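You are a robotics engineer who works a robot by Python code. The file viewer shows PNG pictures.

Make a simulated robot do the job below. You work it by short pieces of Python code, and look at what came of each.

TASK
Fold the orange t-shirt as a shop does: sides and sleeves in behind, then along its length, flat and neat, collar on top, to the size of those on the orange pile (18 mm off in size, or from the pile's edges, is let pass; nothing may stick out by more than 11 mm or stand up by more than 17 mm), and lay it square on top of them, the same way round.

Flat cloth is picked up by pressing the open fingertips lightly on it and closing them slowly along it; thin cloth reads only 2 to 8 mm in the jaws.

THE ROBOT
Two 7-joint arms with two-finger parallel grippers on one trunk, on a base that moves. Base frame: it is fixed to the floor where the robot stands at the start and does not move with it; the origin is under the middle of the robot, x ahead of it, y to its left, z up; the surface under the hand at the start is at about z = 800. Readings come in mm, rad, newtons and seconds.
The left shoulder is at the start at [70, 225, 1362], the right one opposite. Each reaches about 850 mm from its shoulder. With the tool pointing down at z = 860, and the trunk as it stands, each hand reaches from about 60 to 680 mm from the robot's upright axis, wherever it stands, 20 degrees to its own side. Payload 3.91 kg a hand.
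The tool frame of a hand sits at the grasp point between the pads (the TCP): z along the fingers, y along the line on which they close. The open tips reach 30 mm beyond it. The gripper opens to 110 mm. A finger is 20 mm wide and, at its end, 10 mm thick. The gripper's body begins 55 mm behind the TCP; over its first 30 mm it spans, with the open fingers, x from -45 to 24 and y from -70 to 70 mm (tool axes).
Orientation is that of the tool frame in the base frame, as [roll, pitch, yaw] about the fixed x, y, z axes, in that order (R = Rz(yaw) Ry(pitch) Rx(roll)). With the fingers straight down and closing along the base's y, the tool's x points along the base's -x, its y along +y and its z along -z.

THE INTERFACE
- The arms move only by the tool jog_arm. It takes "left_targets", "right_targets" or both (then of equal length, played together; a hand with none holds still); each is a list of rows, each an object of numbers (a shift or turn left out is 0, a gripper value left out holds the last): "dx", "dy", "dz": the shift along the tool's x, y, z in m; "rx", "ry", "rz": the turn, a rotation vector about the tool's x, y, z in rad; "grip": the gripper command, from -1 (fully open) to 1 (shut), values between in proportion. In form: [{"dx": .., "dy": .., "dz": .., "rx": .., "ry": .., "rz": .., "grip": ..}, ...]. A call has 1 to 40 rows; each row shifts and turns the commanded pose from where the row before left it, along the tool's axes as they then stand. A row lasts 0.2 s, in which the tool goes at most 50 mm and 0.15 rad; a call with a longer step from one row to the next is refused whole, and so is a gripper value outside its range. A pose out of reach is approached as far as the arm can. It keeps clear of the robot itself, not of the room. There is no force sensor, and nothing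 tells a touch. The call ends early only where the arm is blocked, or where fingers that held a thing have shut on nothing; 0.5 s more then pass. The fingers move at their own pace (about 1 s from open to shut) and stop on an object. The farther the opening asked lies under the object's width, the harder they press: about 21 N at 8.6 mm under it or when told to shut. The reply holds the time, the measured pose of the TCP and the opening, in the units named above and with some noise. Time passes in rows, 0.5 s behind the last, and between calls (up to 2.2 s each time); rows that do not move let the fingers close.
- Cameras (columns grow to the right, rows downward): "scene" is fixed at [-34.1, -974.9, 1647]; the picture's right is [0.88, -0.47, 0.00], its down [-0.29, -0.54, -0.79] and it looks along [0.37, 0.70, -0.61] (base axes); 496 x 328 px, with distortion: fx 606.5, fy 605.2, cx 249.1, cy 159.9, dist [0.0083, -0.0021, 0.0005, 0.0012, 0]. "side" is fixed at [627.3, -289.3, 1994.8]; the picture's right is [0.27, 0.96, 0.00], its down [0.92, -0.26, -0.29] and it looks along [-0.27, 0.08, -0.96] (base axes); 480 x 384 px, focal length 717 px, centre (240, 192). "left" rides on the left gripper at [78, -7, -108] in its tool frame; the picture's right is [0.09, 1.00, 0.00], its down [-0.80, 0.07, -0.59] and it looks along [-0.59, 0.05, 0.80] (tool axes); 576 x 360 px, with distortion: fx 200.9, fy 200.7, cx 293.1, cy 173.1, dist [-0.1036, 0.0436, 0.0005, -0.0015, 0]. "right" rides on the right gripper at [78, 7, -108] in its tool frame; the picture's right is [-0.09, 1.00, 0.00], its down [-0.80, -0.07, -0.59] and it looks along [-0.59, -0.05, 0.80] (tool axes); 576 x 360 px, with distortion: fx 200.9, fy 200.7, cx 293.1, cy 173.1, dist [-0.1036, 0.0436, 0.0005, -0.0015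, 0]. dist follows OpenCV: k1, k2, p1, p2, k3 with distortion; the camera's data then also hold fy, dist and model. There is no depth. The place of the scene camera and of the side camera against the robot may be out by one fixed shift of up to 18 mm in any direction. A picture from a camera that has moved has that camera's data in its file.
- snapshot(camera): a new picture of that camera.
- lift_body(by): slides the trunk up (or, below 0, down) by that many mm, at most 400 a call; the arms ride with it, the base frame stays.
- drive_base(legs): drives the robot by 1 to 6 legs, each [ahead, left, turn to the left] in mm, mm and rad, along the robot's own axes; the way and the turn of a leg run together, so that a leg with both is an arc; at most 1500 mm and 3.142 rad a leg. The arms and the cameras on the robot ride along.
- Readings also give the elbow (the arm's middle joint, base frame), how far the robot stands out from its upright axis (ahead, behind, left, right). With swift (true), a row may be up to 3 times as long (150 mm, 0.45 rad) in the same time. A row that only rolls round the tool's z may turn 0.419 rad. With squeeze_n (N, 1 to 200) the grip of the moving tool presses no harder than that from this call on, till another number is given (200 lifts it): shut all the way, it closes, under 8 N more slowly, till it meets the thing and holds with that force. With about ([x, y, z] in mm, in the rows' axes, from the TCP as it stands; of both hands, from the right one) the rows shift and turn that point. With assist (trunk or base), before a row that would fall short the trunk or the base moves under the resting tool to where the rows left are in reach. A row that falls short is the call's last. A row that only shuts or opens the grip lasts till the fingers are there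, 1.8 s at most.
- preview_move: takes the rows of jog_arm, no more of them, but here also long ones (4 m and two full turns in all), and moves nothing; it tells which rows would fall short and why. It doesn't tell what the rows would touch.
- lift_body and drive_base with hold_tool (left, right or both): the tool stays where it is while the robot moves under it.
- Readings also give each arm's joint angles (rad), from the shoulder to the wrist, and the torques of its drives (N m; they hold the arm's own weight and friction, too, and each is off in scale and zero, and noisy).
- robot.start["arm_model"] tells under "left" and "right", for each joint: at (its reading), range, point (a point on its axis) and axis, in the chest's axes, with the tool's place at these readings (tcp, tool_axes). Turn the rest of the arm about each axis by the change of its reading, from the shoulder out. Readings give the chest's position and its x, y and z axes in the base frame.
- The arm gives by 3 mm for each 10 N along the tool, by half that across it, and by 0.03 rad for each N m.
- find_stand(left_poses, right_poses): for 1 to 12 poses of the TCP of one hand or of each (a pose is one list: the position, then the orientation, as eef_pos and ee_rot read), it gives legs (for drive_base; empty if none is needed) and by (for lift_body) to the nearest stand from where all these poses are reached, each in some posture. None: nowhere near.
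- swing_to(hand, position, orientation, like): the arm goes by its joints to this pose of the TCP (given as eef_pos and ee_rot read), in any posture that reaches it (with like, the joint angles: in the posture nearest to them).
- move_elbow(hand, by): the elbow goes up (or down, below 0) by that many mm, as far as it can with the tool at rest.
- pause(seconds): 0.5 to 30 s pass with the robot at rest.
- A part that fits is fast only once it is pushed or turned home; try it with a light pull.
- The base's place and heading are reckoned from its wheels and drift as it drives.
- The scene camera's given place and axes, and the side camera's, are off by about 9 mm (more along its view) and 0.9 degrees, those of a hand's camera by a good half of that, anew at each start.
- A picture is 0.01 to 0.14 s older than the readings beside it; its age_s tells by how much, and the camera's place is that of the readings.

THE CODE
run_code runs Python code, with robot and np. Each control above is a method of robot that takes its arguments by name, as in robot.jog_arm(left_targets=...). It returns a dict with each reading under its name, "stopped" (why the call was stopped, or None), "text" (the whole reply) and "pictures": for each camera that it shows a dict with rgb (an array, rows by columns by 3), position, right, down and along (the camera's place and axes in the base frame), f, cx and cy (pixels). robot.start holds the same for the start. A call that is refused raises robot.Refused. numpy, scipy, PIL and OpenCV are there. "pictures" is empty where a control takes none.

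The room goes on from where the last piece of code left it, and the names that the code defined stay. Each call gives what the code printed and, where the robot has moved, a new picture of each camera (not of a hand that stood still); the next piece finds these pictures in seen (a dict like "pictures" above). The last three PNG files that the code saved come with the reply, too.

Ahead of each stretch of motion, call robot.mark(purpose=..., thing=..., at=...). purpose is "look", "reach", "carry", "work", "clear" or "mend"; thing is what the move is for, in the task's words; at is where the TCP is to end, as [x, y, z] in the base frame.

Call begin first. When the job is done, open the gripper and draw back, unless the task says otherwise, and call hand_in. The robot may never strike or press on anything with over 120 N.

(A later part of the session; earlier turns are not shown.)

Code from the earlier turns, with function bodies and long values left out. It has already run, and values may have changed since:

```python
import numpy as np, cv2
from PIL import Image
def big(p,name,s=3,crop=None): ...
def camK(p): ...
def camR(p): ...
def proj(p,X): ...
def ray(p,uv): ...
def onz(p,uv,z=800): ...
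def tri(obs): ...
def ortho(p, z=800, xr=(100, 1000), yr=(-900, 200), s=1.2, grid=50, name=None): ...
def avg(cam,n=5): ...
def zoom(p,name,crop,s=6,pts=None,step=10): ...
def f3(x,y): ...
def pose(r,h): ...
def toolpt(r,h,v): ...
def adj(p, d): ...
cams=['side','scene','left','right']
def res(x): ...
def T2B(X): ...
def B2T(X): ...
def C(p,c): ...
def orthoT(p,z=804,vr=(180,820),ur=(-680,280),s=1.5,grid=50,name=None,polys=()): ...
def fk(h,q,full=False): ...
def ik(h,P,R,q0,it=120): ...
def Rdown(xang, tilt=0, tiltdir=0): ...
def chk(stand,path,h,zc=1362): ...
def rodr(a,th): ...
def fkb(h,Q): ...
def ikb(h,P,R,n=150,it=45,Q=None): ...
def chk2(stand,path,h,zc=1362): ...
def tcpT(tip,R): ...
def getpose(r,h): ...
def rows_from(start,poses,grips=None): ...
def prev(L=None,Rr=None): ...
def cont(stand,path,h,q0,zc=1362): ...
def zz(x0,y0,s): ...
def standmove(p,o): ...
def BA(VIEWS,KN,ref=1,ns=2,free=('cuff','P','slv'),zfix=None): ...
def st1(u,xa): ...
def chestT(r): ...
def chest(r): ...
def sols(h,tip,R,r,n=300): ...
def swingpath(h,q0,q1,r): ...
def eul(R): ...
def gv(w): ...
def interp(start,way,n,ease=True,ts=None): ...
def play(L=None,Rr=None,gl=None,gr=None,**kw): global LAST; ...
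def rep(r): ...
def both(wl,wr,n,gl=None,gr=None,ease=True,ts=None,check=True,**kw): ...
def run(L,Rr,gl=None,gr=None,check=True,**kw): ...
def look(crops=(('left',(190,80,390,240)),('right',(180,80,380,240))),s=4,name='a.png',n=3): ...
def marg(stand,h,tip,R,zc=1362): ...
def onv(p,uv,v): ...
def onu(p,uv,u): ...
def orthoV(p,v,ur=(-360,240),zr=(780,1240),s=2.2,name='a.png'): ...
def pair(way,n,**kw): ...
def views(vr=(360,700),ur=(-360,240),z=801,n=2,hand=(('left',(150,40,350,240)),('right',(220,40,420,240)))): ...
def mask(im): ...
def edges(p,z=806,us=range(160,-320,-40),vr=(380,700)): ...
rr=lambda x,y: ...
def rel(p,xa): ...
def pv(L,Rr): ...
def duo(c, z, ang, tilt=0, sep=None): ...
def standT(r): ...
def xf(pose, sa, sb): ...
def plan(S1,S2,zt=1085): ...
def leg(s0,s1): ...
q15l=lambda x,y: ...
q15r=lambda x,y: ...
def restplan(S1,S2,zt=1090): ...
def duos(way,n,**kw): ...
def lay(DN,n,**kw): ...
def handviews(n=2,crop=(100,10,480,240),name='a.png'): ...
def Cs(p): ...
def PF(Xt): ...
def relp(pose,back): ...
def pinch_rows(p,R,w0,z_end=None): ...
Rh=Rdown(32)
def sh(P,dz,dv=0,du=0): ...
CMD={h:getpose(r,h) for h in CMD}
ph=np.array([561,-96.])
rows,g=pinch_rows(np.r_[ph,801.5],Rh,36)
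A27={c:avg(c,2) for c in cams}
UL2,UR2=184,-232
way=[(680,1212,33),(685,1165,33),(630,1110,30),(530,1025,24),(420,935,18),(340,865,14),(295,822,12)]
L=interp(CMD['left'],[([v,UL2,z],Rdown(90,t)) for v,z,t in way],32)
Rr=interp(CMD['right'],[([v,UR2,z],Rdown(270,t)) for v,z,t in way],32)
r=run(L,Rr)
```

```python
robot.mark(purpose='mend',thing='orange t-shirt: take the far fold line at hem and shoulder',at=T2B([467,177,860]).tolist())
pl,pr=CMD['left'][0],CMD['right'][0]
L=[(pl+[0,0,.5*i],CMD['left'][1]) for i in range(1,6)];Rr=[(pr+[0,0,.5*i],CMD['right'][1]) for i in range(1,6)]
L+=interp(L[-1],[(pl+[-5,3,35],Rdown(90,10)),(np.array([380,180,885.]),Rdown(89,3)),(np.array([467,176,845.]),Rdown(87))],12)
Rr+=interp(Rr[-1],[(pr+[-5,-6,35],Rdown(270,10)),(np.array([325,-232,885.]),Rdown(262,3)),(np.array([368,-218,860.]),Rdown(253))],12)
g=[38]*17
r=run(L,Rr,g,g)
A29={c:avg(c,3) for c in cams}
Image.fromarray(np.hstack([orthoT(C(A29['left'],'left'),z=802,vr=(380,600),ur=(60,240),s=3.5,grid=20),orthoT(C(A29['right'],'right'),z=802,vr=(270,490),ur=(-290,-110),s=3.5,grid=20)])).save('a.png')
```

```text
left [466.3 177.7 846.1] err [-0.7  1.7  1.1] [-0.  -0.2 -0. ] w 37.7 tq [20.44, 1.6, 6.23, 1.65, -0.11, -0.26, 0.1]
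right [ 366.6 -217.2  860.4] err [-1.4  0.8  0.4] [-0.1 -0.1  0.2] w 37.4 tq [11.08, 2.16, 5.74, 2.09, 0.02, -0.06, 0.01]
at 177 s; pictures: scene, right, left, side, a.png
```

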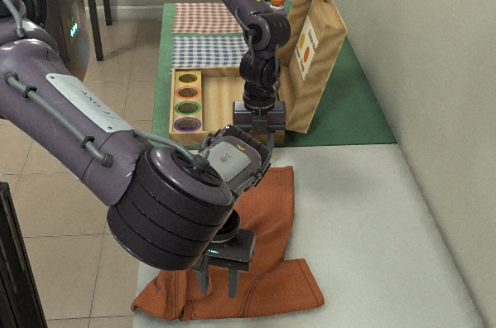

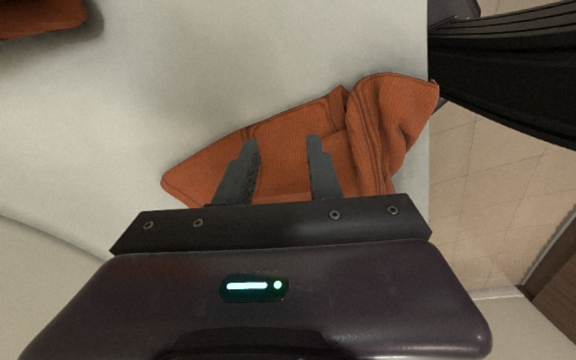

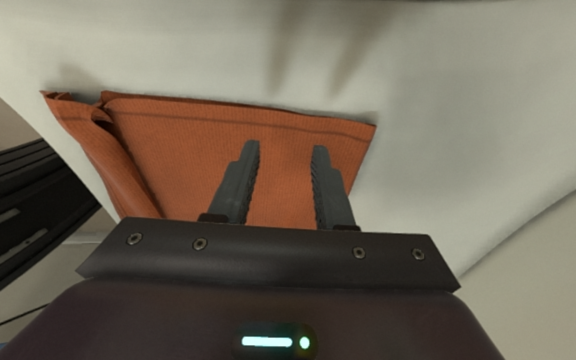

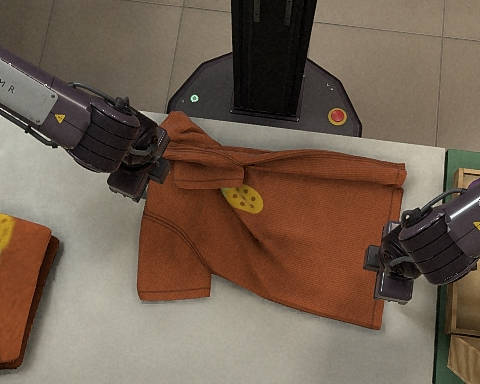

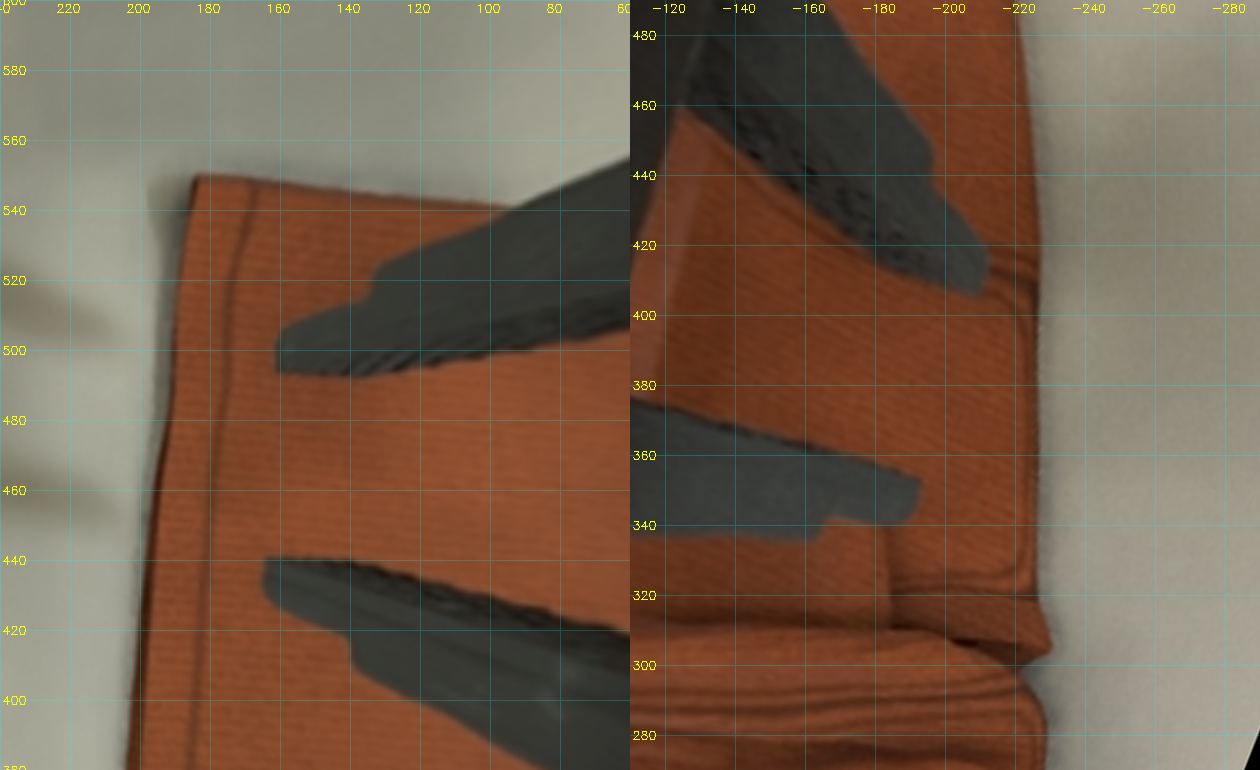

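```python
pL=np.array([470.5,175.5]);pR=np.array([363.6,-212.5]);RL,RR_=Rdown(85),Rdown(248)
L=interp(CMD['left'],[(np.r_[pL,805],RL)],6)+[(np.r_[pL,z],RL) for z in (802,799.8)]
Rr=interp(CMD['right'],[(np.r_[pR,820],RR_),(np.r_[pR,805],RR_)],6)+[(np.r_[pR,z],RR_) for z in (802.5,800.5)]
r=run(L,Rr)
look(crops=(('left',(190,80,390,240)),('right',(180,80,380,240))),n=2)
```

```text
left [470.1 176.8 802.3] err [-0.4  1.3  2.5] [-0.1 -0.2  0.2] w 37.7 tq [20.29, 1.29, 5.51, 1.26, -0.2, -0.09, 0.06]
right [ 362.4 -212.4  802.5] err [-1.2  0.1  2. ] [-0.2 -0.3  0.1] w 37.4 tq [9.2, 0.93, 4.46, 1.65, 0.34, 0.14, -0.03]
at 179 s; pictures: scene, right, left, side, a.png
```

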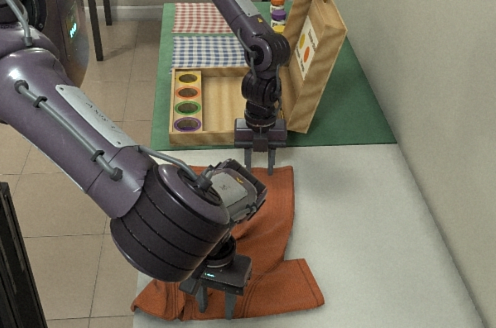

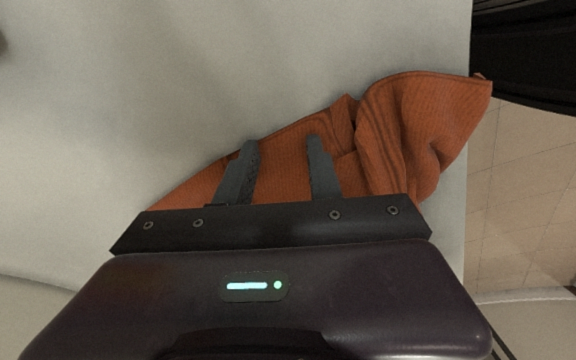

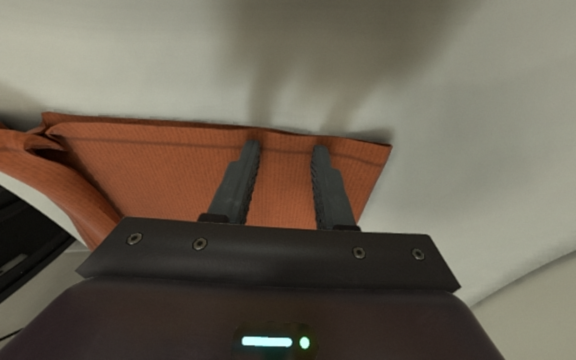

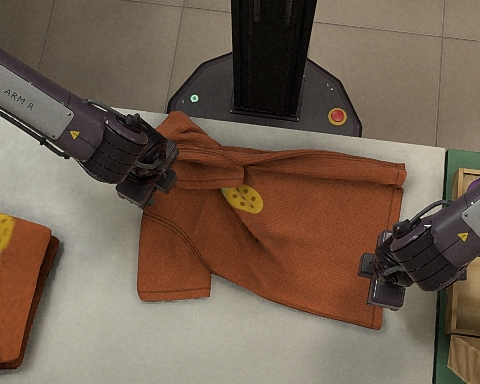

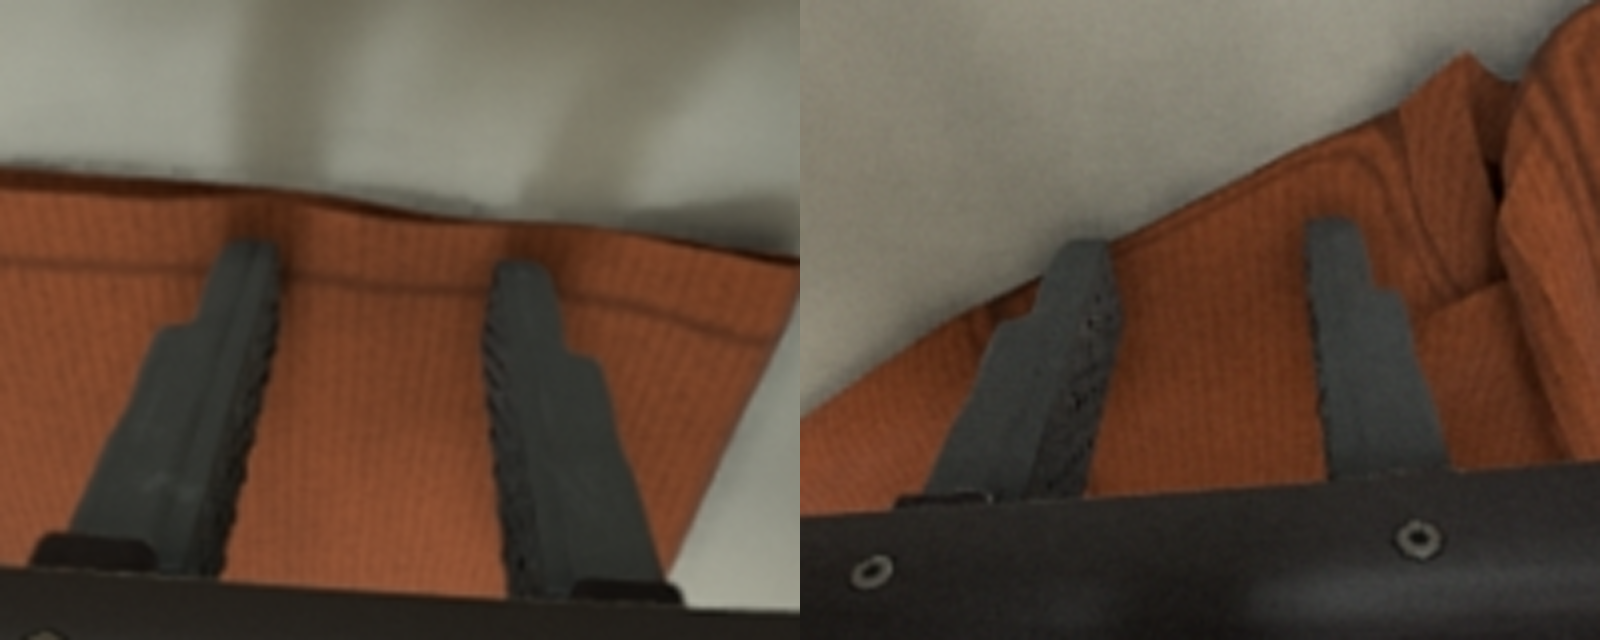

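```python
a,g=pinch_rows(np.r_[pL,800.2],RL,38);b,_=pinch_rows(np.r_[pR,800.8],RR_,38)
r=run(a,b,g,g,check=False)
UL2,UR2=196,-246
if min(r['left_grip_width'],r['right_grip_width'])>2.5:
    robot.mark(purpose='work',thing='orange t-shirt: lift by the fold line so that side and sleeve hang behind',at=T2B([600,UL2,1228]).tolist())
    r=both([(np.r_[pL+[0,1],835],RL),(np.array([465,186,950.]),Rdown(88)),(np.array([500,194,1090.]),Rdown(90,8)),(np.array([610,UL2,1200.]),Rdown(90,25))],
           [(np.r_[pR+[2,-1],835],RR_),(np.array([420,-235,950.]),Rdown(264)),(np.array([495,-243,1090.]),Rdown(270,8)),(np.array([610,UR2,1200.]),Rdown(270,25))],24,ts=[0,1,3,5,7.5])
    A30={c:avg(c,2) for c in cams}
    zoom(A30['scene'],'a.png',(290,50,440,290),4);zoom(A30['side'],'b.png',(10,240,480,384),3)
```

```text
left [470.1 176.9 802.4] err [-0.4  1.4  2.6] [-0.2 -0.4  0.1] w 6.3 tq [20.31, 1.97, 5.28, 1.2, -0.27, -0.25, 0.09]
right [ 362.4 -211.6  802.5] err [-1.2  0.9  2.1] [ 0.3 -0.2 -0.1] w 5.9 tq [9.45, 1.98, 4.22, 2.25, 0.0, -0.12, 0.02]
left [ 608.6  197.5 1202.1] err [-1.4  1.5  2.1] [ 0.  -0.2  0. ] w 3.7 tq [21.33, -4.82, 7.61, -2.84, 0.21, -0.87, 0.17]
right [ 606.9 -245.5 1201.2] err [-3.1  0.5  1.2] [-0.2 -0.3 -0.2] w 5.2 tq [13.62, -1.23, 7.26, -4.68, 0.27, -0.64, 0.06]
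at 200 s; pictures: scene, right, left, side, a.png, b.png
```

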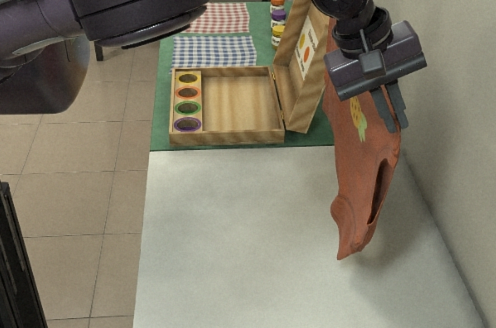

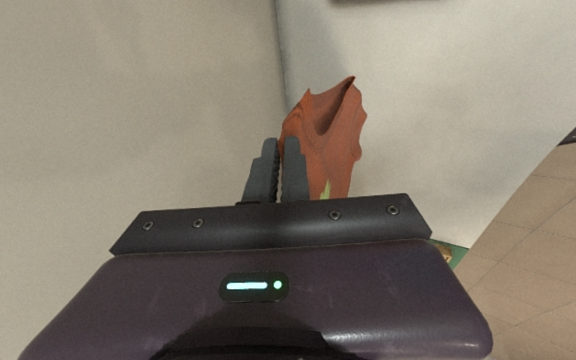

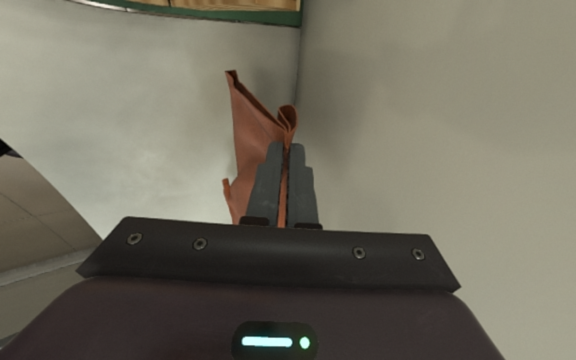

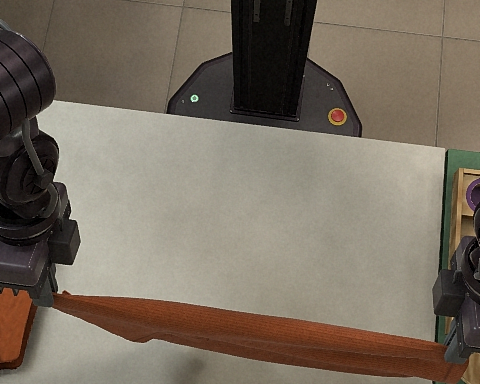

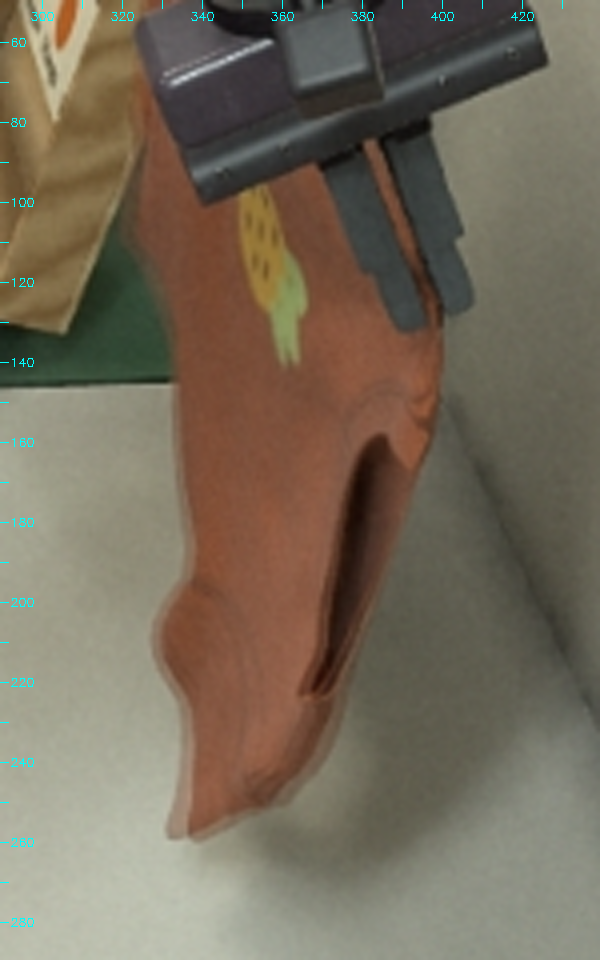

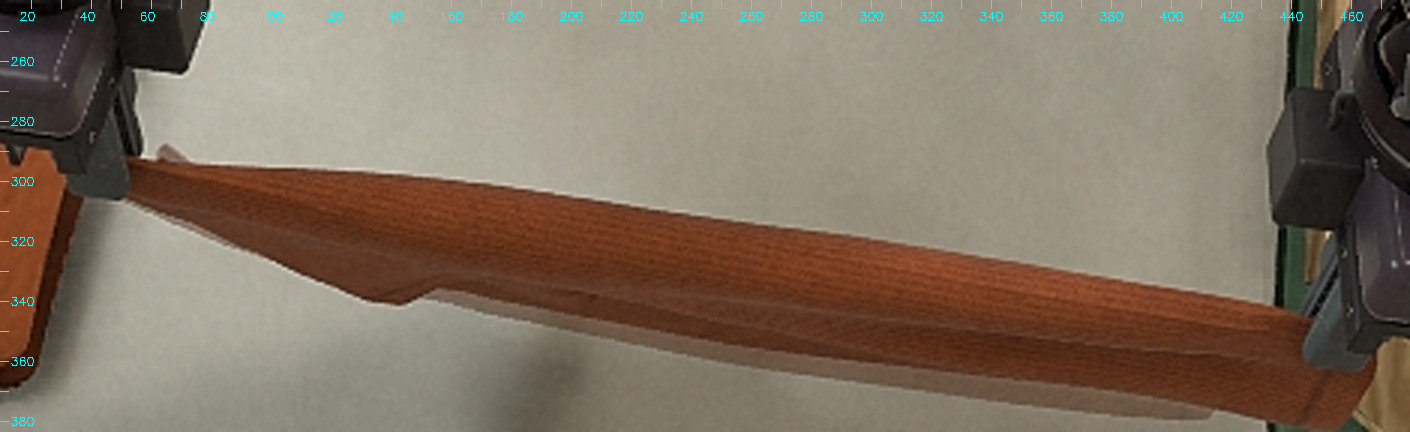

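```python
A30={c:avg(c,3) for c in cams}
pC=C(A30['scene'],'scene')
exp=np.array([[608,-166,835],[608,-66,893],[608,-80,933],[608,-242,960],[608,-288,1057],[608,212,933]])
zoom(A30['scene'],'a.png',(300,120,420,290),6,pts=proj(pC,T2B(exp)))
Image.fromarray(np.hstack([cv2.resize(A30[c]['rgb'][50:230,x0:x0+160],None,fx=4.5,fy=4.5,interpolation=cv2.INTER_CUBIC) for c,x0 in (('left',190),('right',240))])).save('c.png')
print(proj(C(A30['right'],'right'),T2B(exp)).round(),proj(C(A30['left'],'left'),T2B(exp)).round())
```

```text
[[358. 104.]
 [351. 152.]
 [347. 156.]
 [349.  82.]
 [333.  61.]
 [341. 236.]] [[231. 193.]
 [231. 179.]
 [235. 193.]
 [242. 239.]
 [252. 276.]
 [222.  66.]]
at 200 s; pictures: a.png, c.png
```

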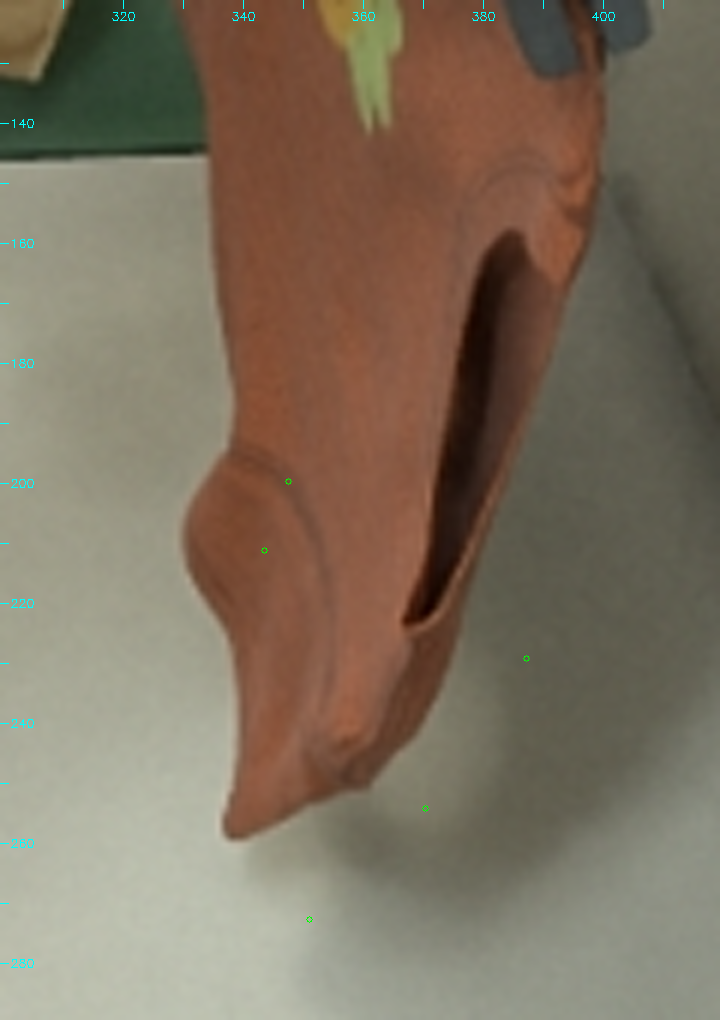

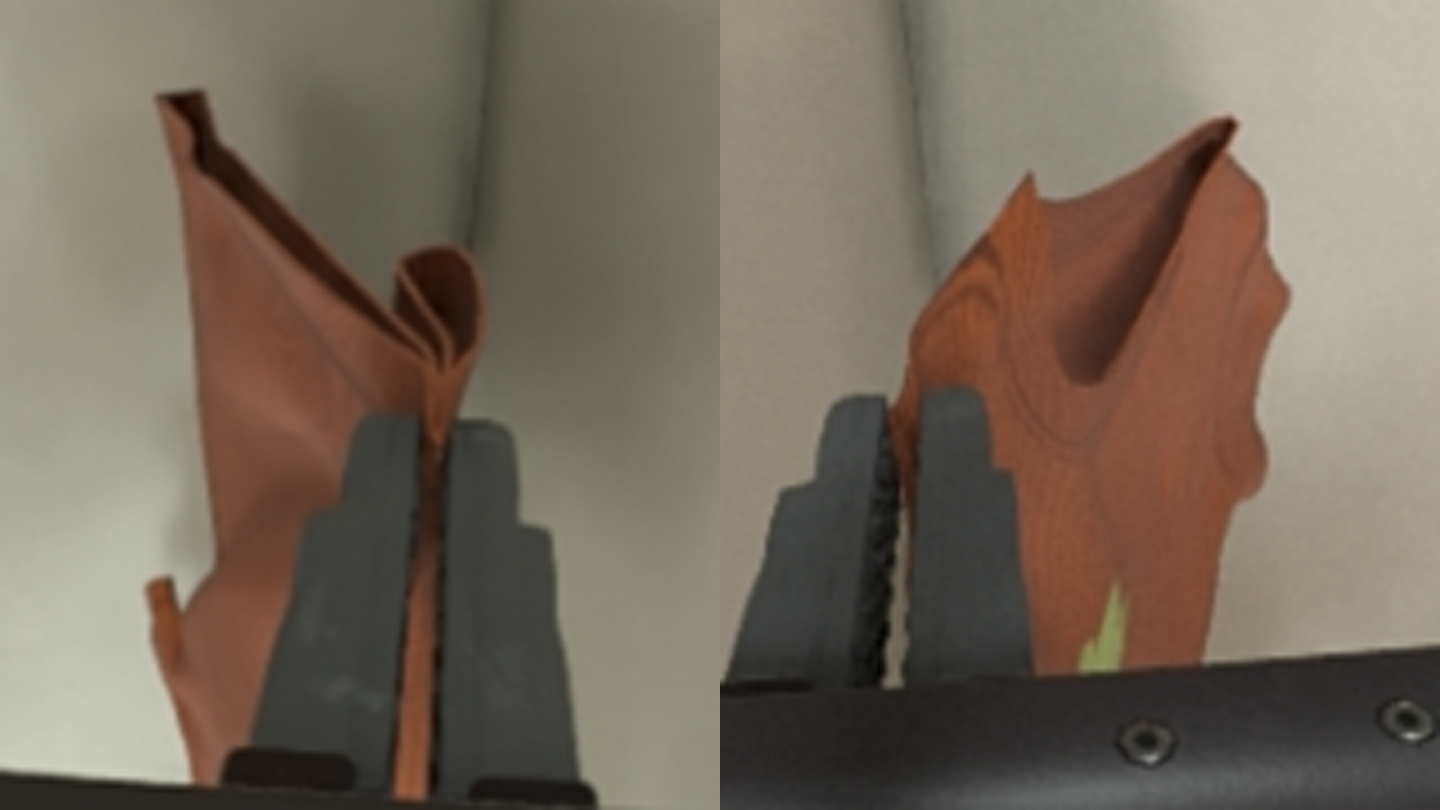

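```python
import inspect
A={c:avg(c,2) for c in ['side','left','right','scene']}
big(A['scene'],'a.png',2.5)
big(A['side'],'b.png',2.5)
Image.fromarray(np.vstack([cv2.resize(A[c]['rgb'],None,fx=2,fy=2,interpolation=cv2.INTER_CUBIC) for c in ('left','right')])).save('c.png')
```

```text
at 200 s; pictures: a.png, b.png, c.png
```

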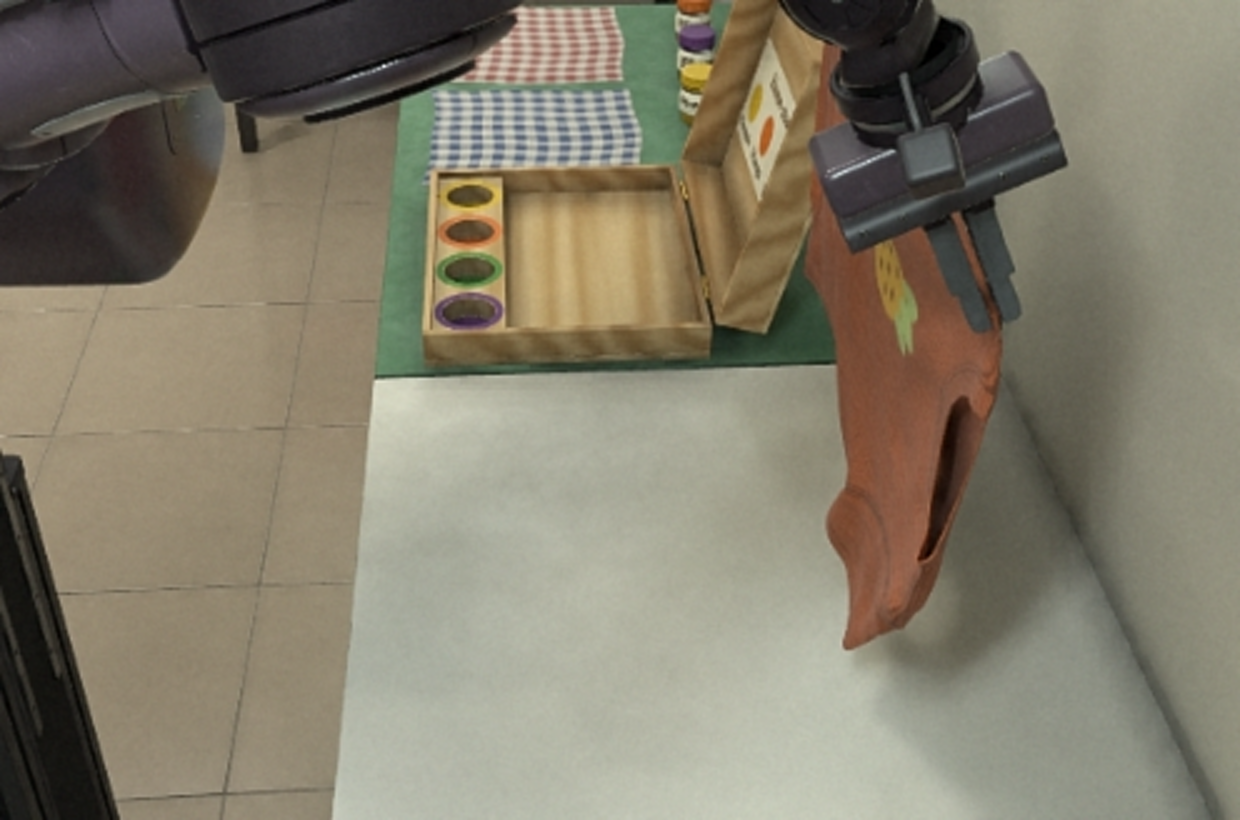

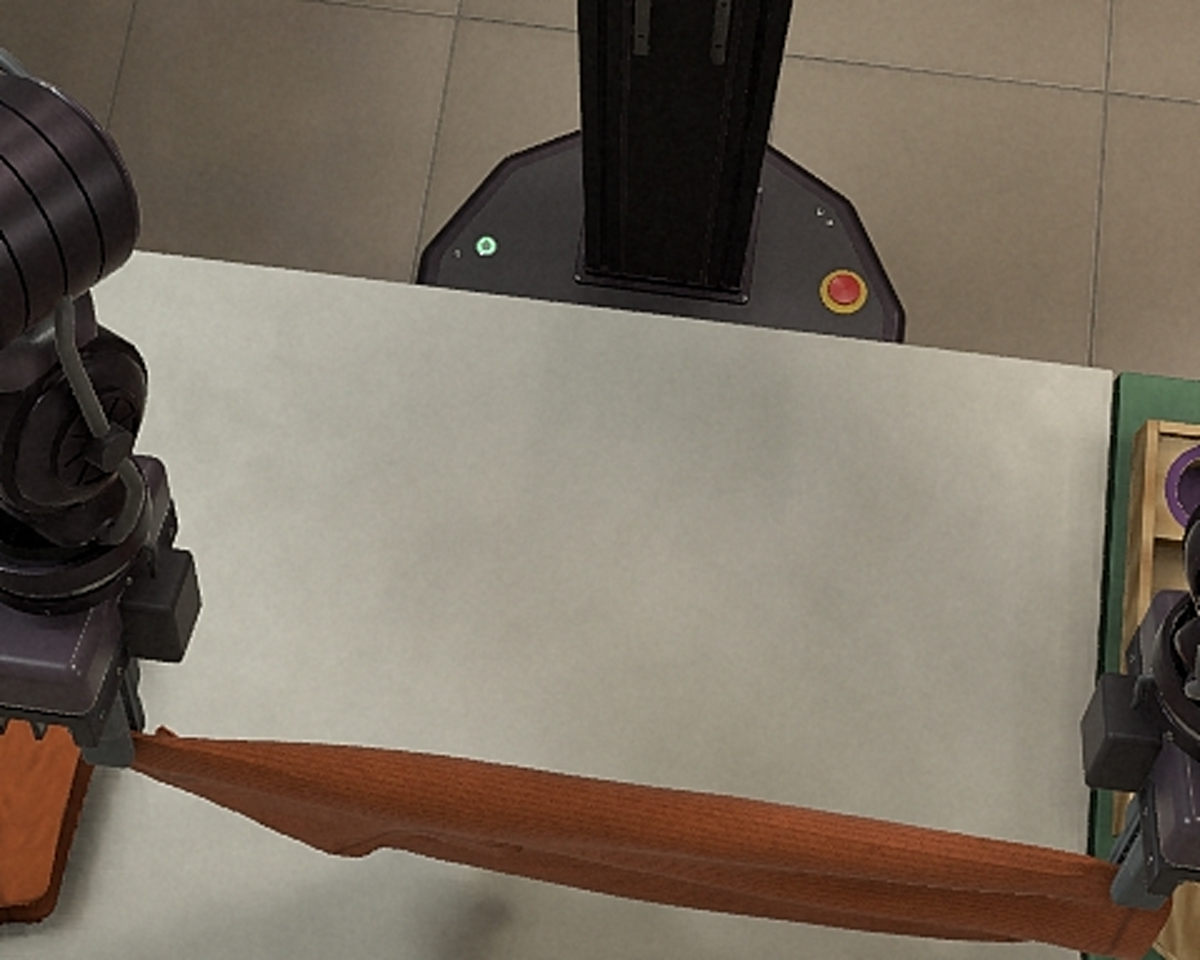

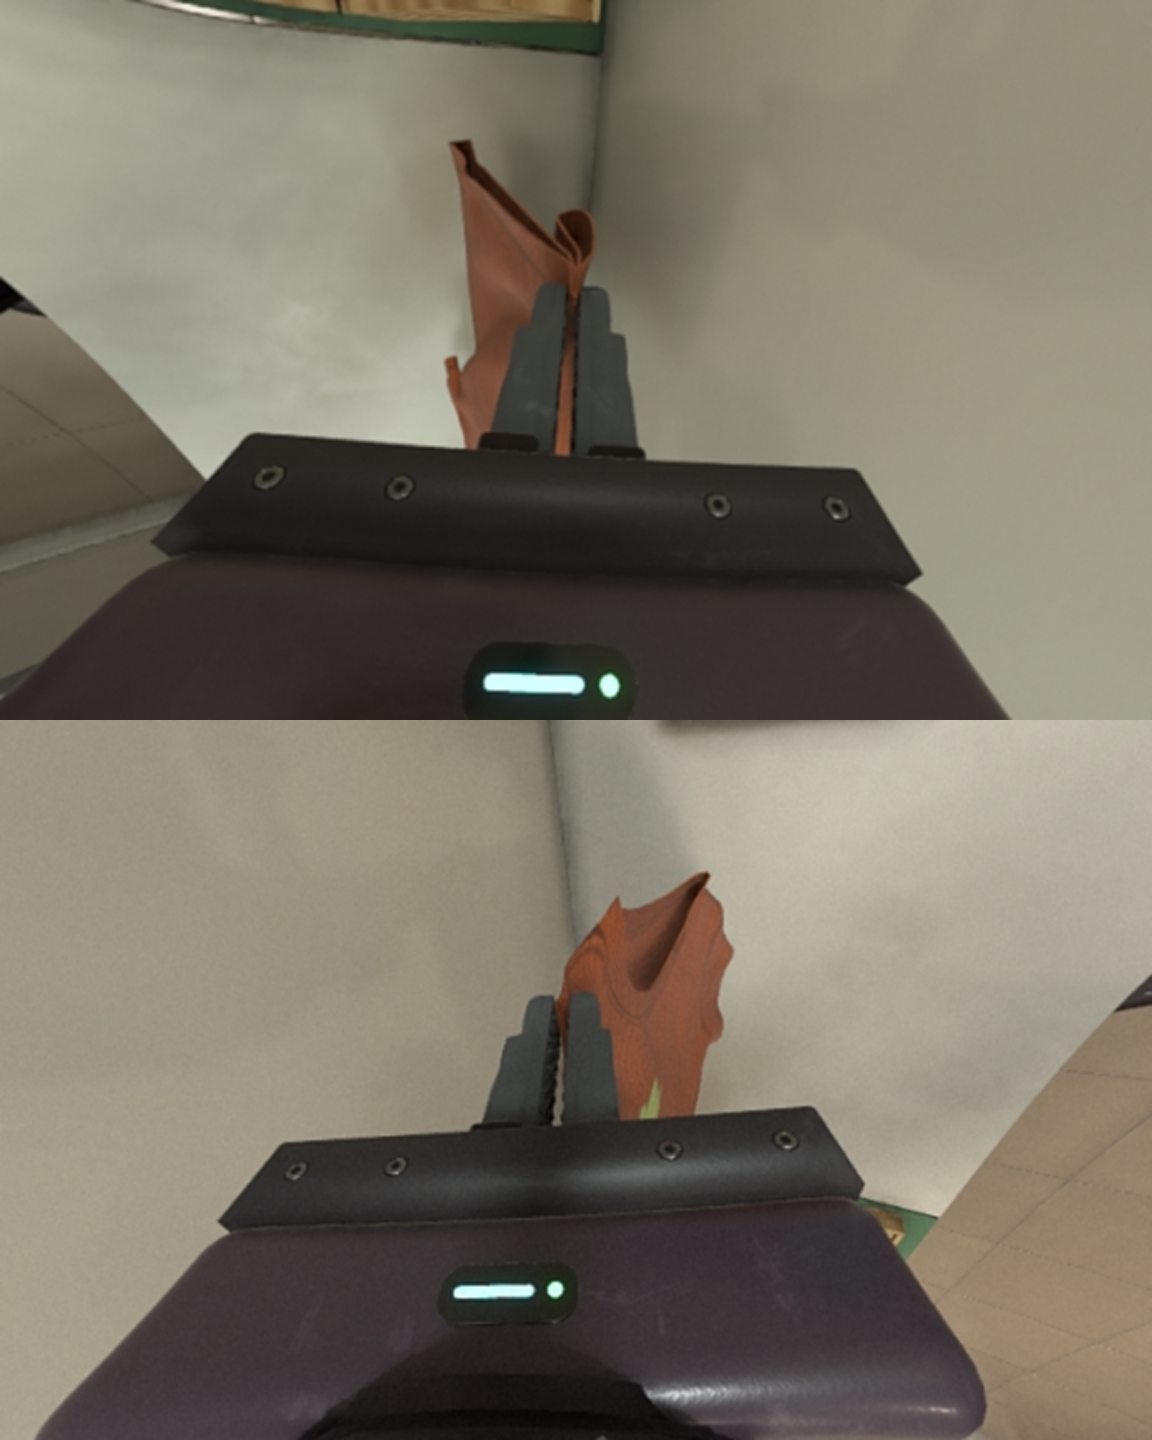

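```python
robot.mark(purpose='work',thing='orange t-shirt: lay it face down with the first side folded on top',at=[float(x) for x in T2B(np.array([315,196,840.]))])
r=pair([(690,1203,31),(742,1190,35),(738,1168,35),(695,1140,35),(620,1092,35)],20)
if r:
    A={c:avg(c,2) for c in ['scene','right','left']}
    big(A['scene'],'a.png',2.5)
    Image.fromarray(np.vstack([cv2.resize(A[c]['rgb'][0:240,100:480],None,fx=3,fy=3,interpolation=cv2.INTER_CUBIC) for c in ('left','right')])).save('c.png')
```

```text
left [ 618.9  196.8 1094.1] err [-1.1  0.8  2.1] [ 0.1 -0.2  0.2] w 3.3 tq [21.76, -3.79, 7.18, -1.46, 0.58, -0.85, 0.08]
right [ 617.8 -245.4 1093.3] err [-2.2  0.6  1.3] [ 0.  -0.3  0.1] w 4.8 tq [14.37, -1.46, 7.18, -3.42, 0.33, -0.64, -0.1]
at 206 s; pictures: scene, right, left, side, a.png, c.png
```

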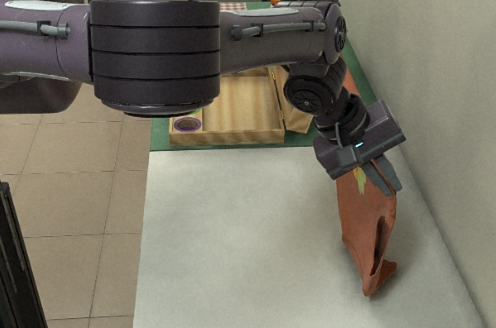

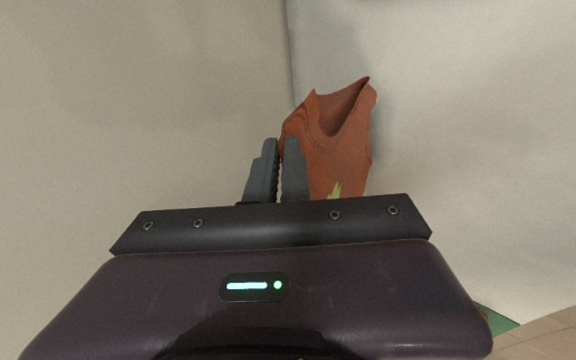

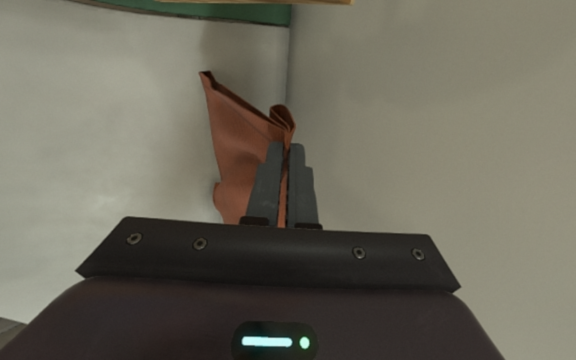

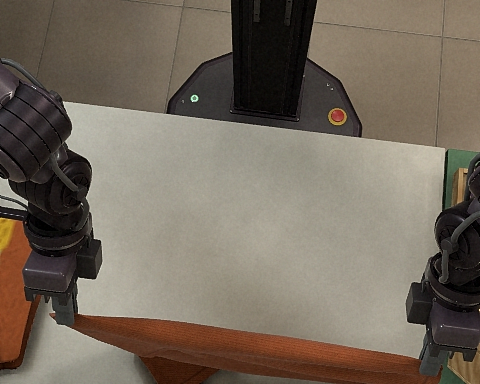

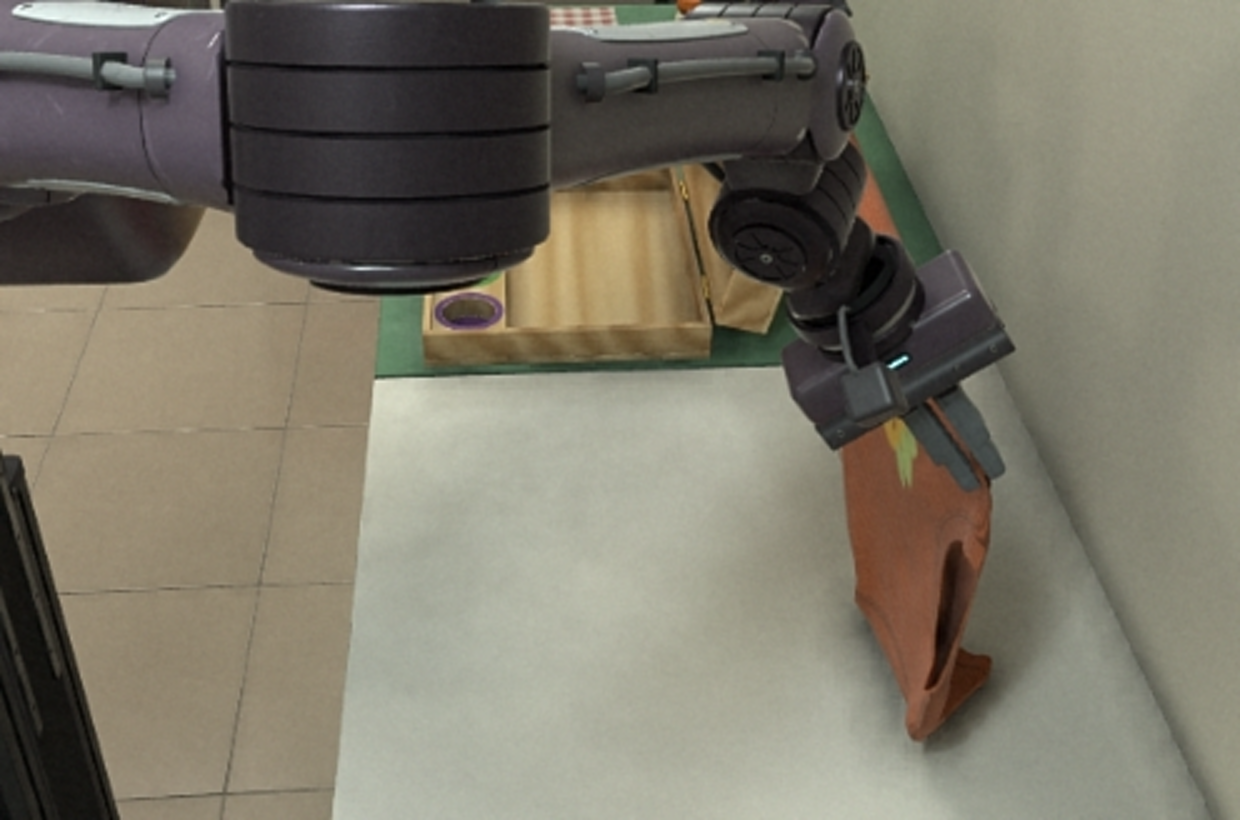

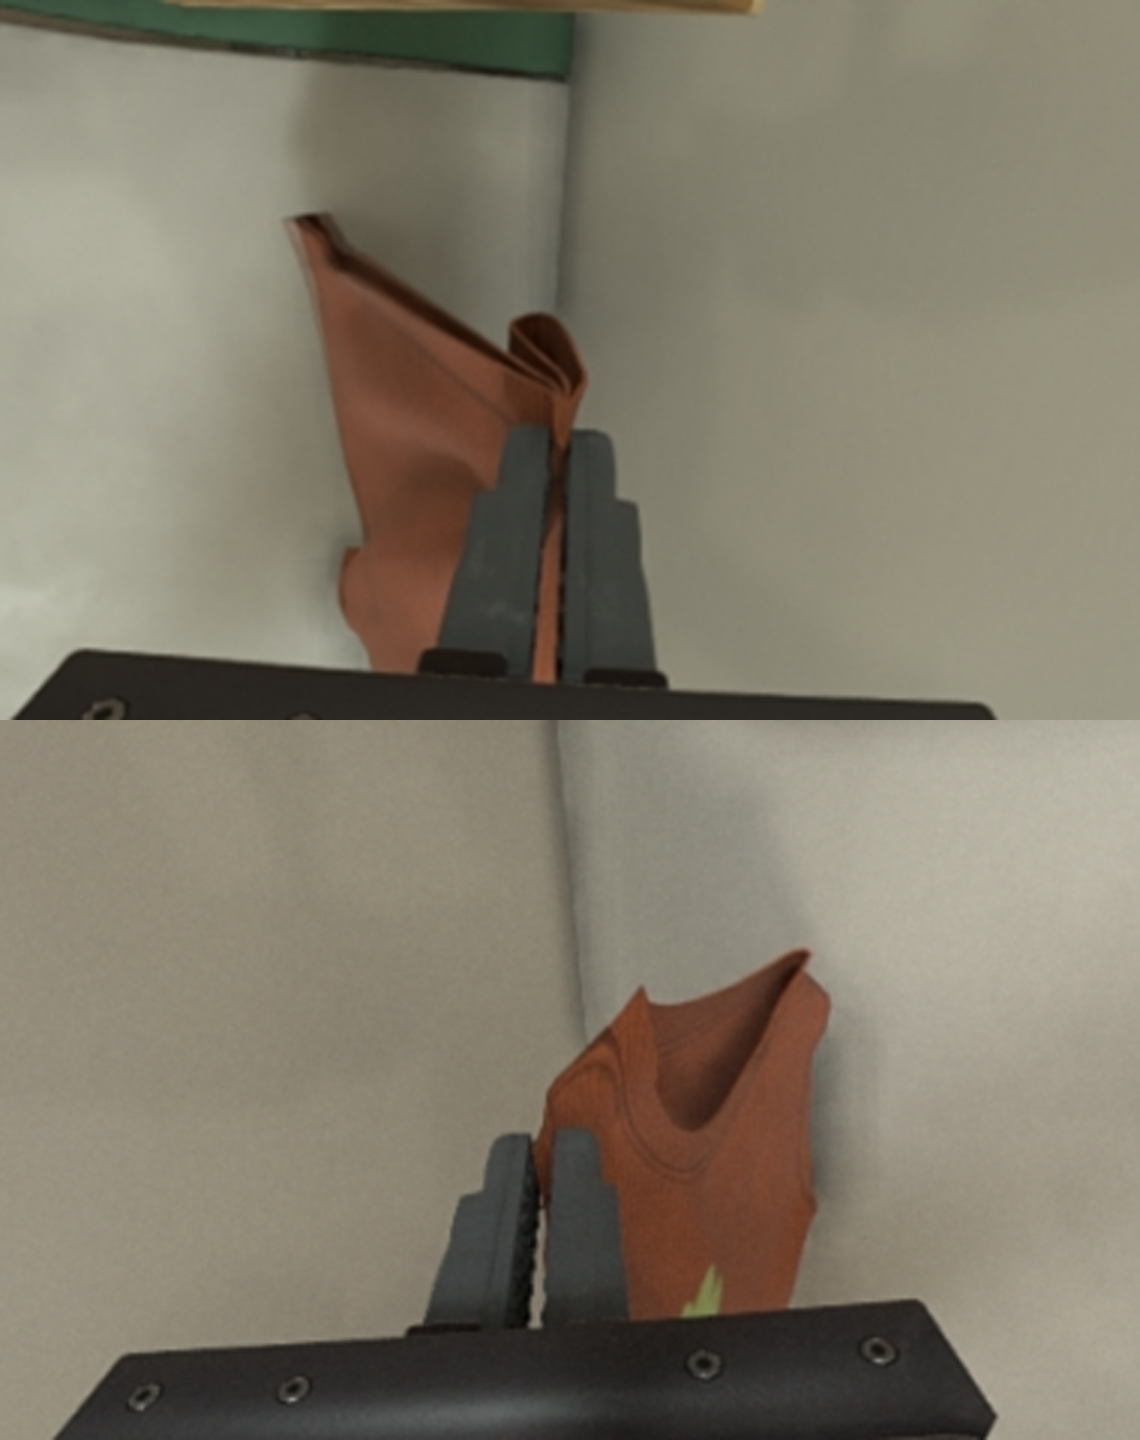

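```python
print(CMD['left'][0],CMD['right'][0])
r=pair([(560,1054,35),(490,1002,35),(420,932,37),(362,868,39),(325,832,40)],20)
if r:
    A={c:avg(c,2) for c in ['scene','right','left','side']}
    big(A['scene'],'a.png',2.5)
    orthoT(C(A['side'],'side'),z=803,vr=(240,760),ur=(-400,280),s=2,grid=20,name='b.png')
    Image.fromarray(np.vstack([cv2.resize(A[c]['rgb'][0:240,100:480],None,fx=3,fy=3,interpolation=cv2.INTER_CUBIC) for c in ('left','right')])).save('c.png')
```

```text
[ 620.  196. 1092.] [ 620. -246. 1092.]
left [324.3 196.6 833.2] err [-0.7  0.6  1.2] [-0.1 -0.1  0. ] w 3.3 tq [5.74, 7.96, 2.11, 4.59, 0.8, 0.08, 0.08]
right [ 324.2 -245.2  832.6] err [-0.8  0.8  0.6] [ 0.  -0.2  0.2] w 3.7 tq [5.07, 4.59, 0.98, 4.71, 0.91, 0.08, 0.13]
at 210 s; pictures: scene, right, left, side, a.png, b.png, c.png
```

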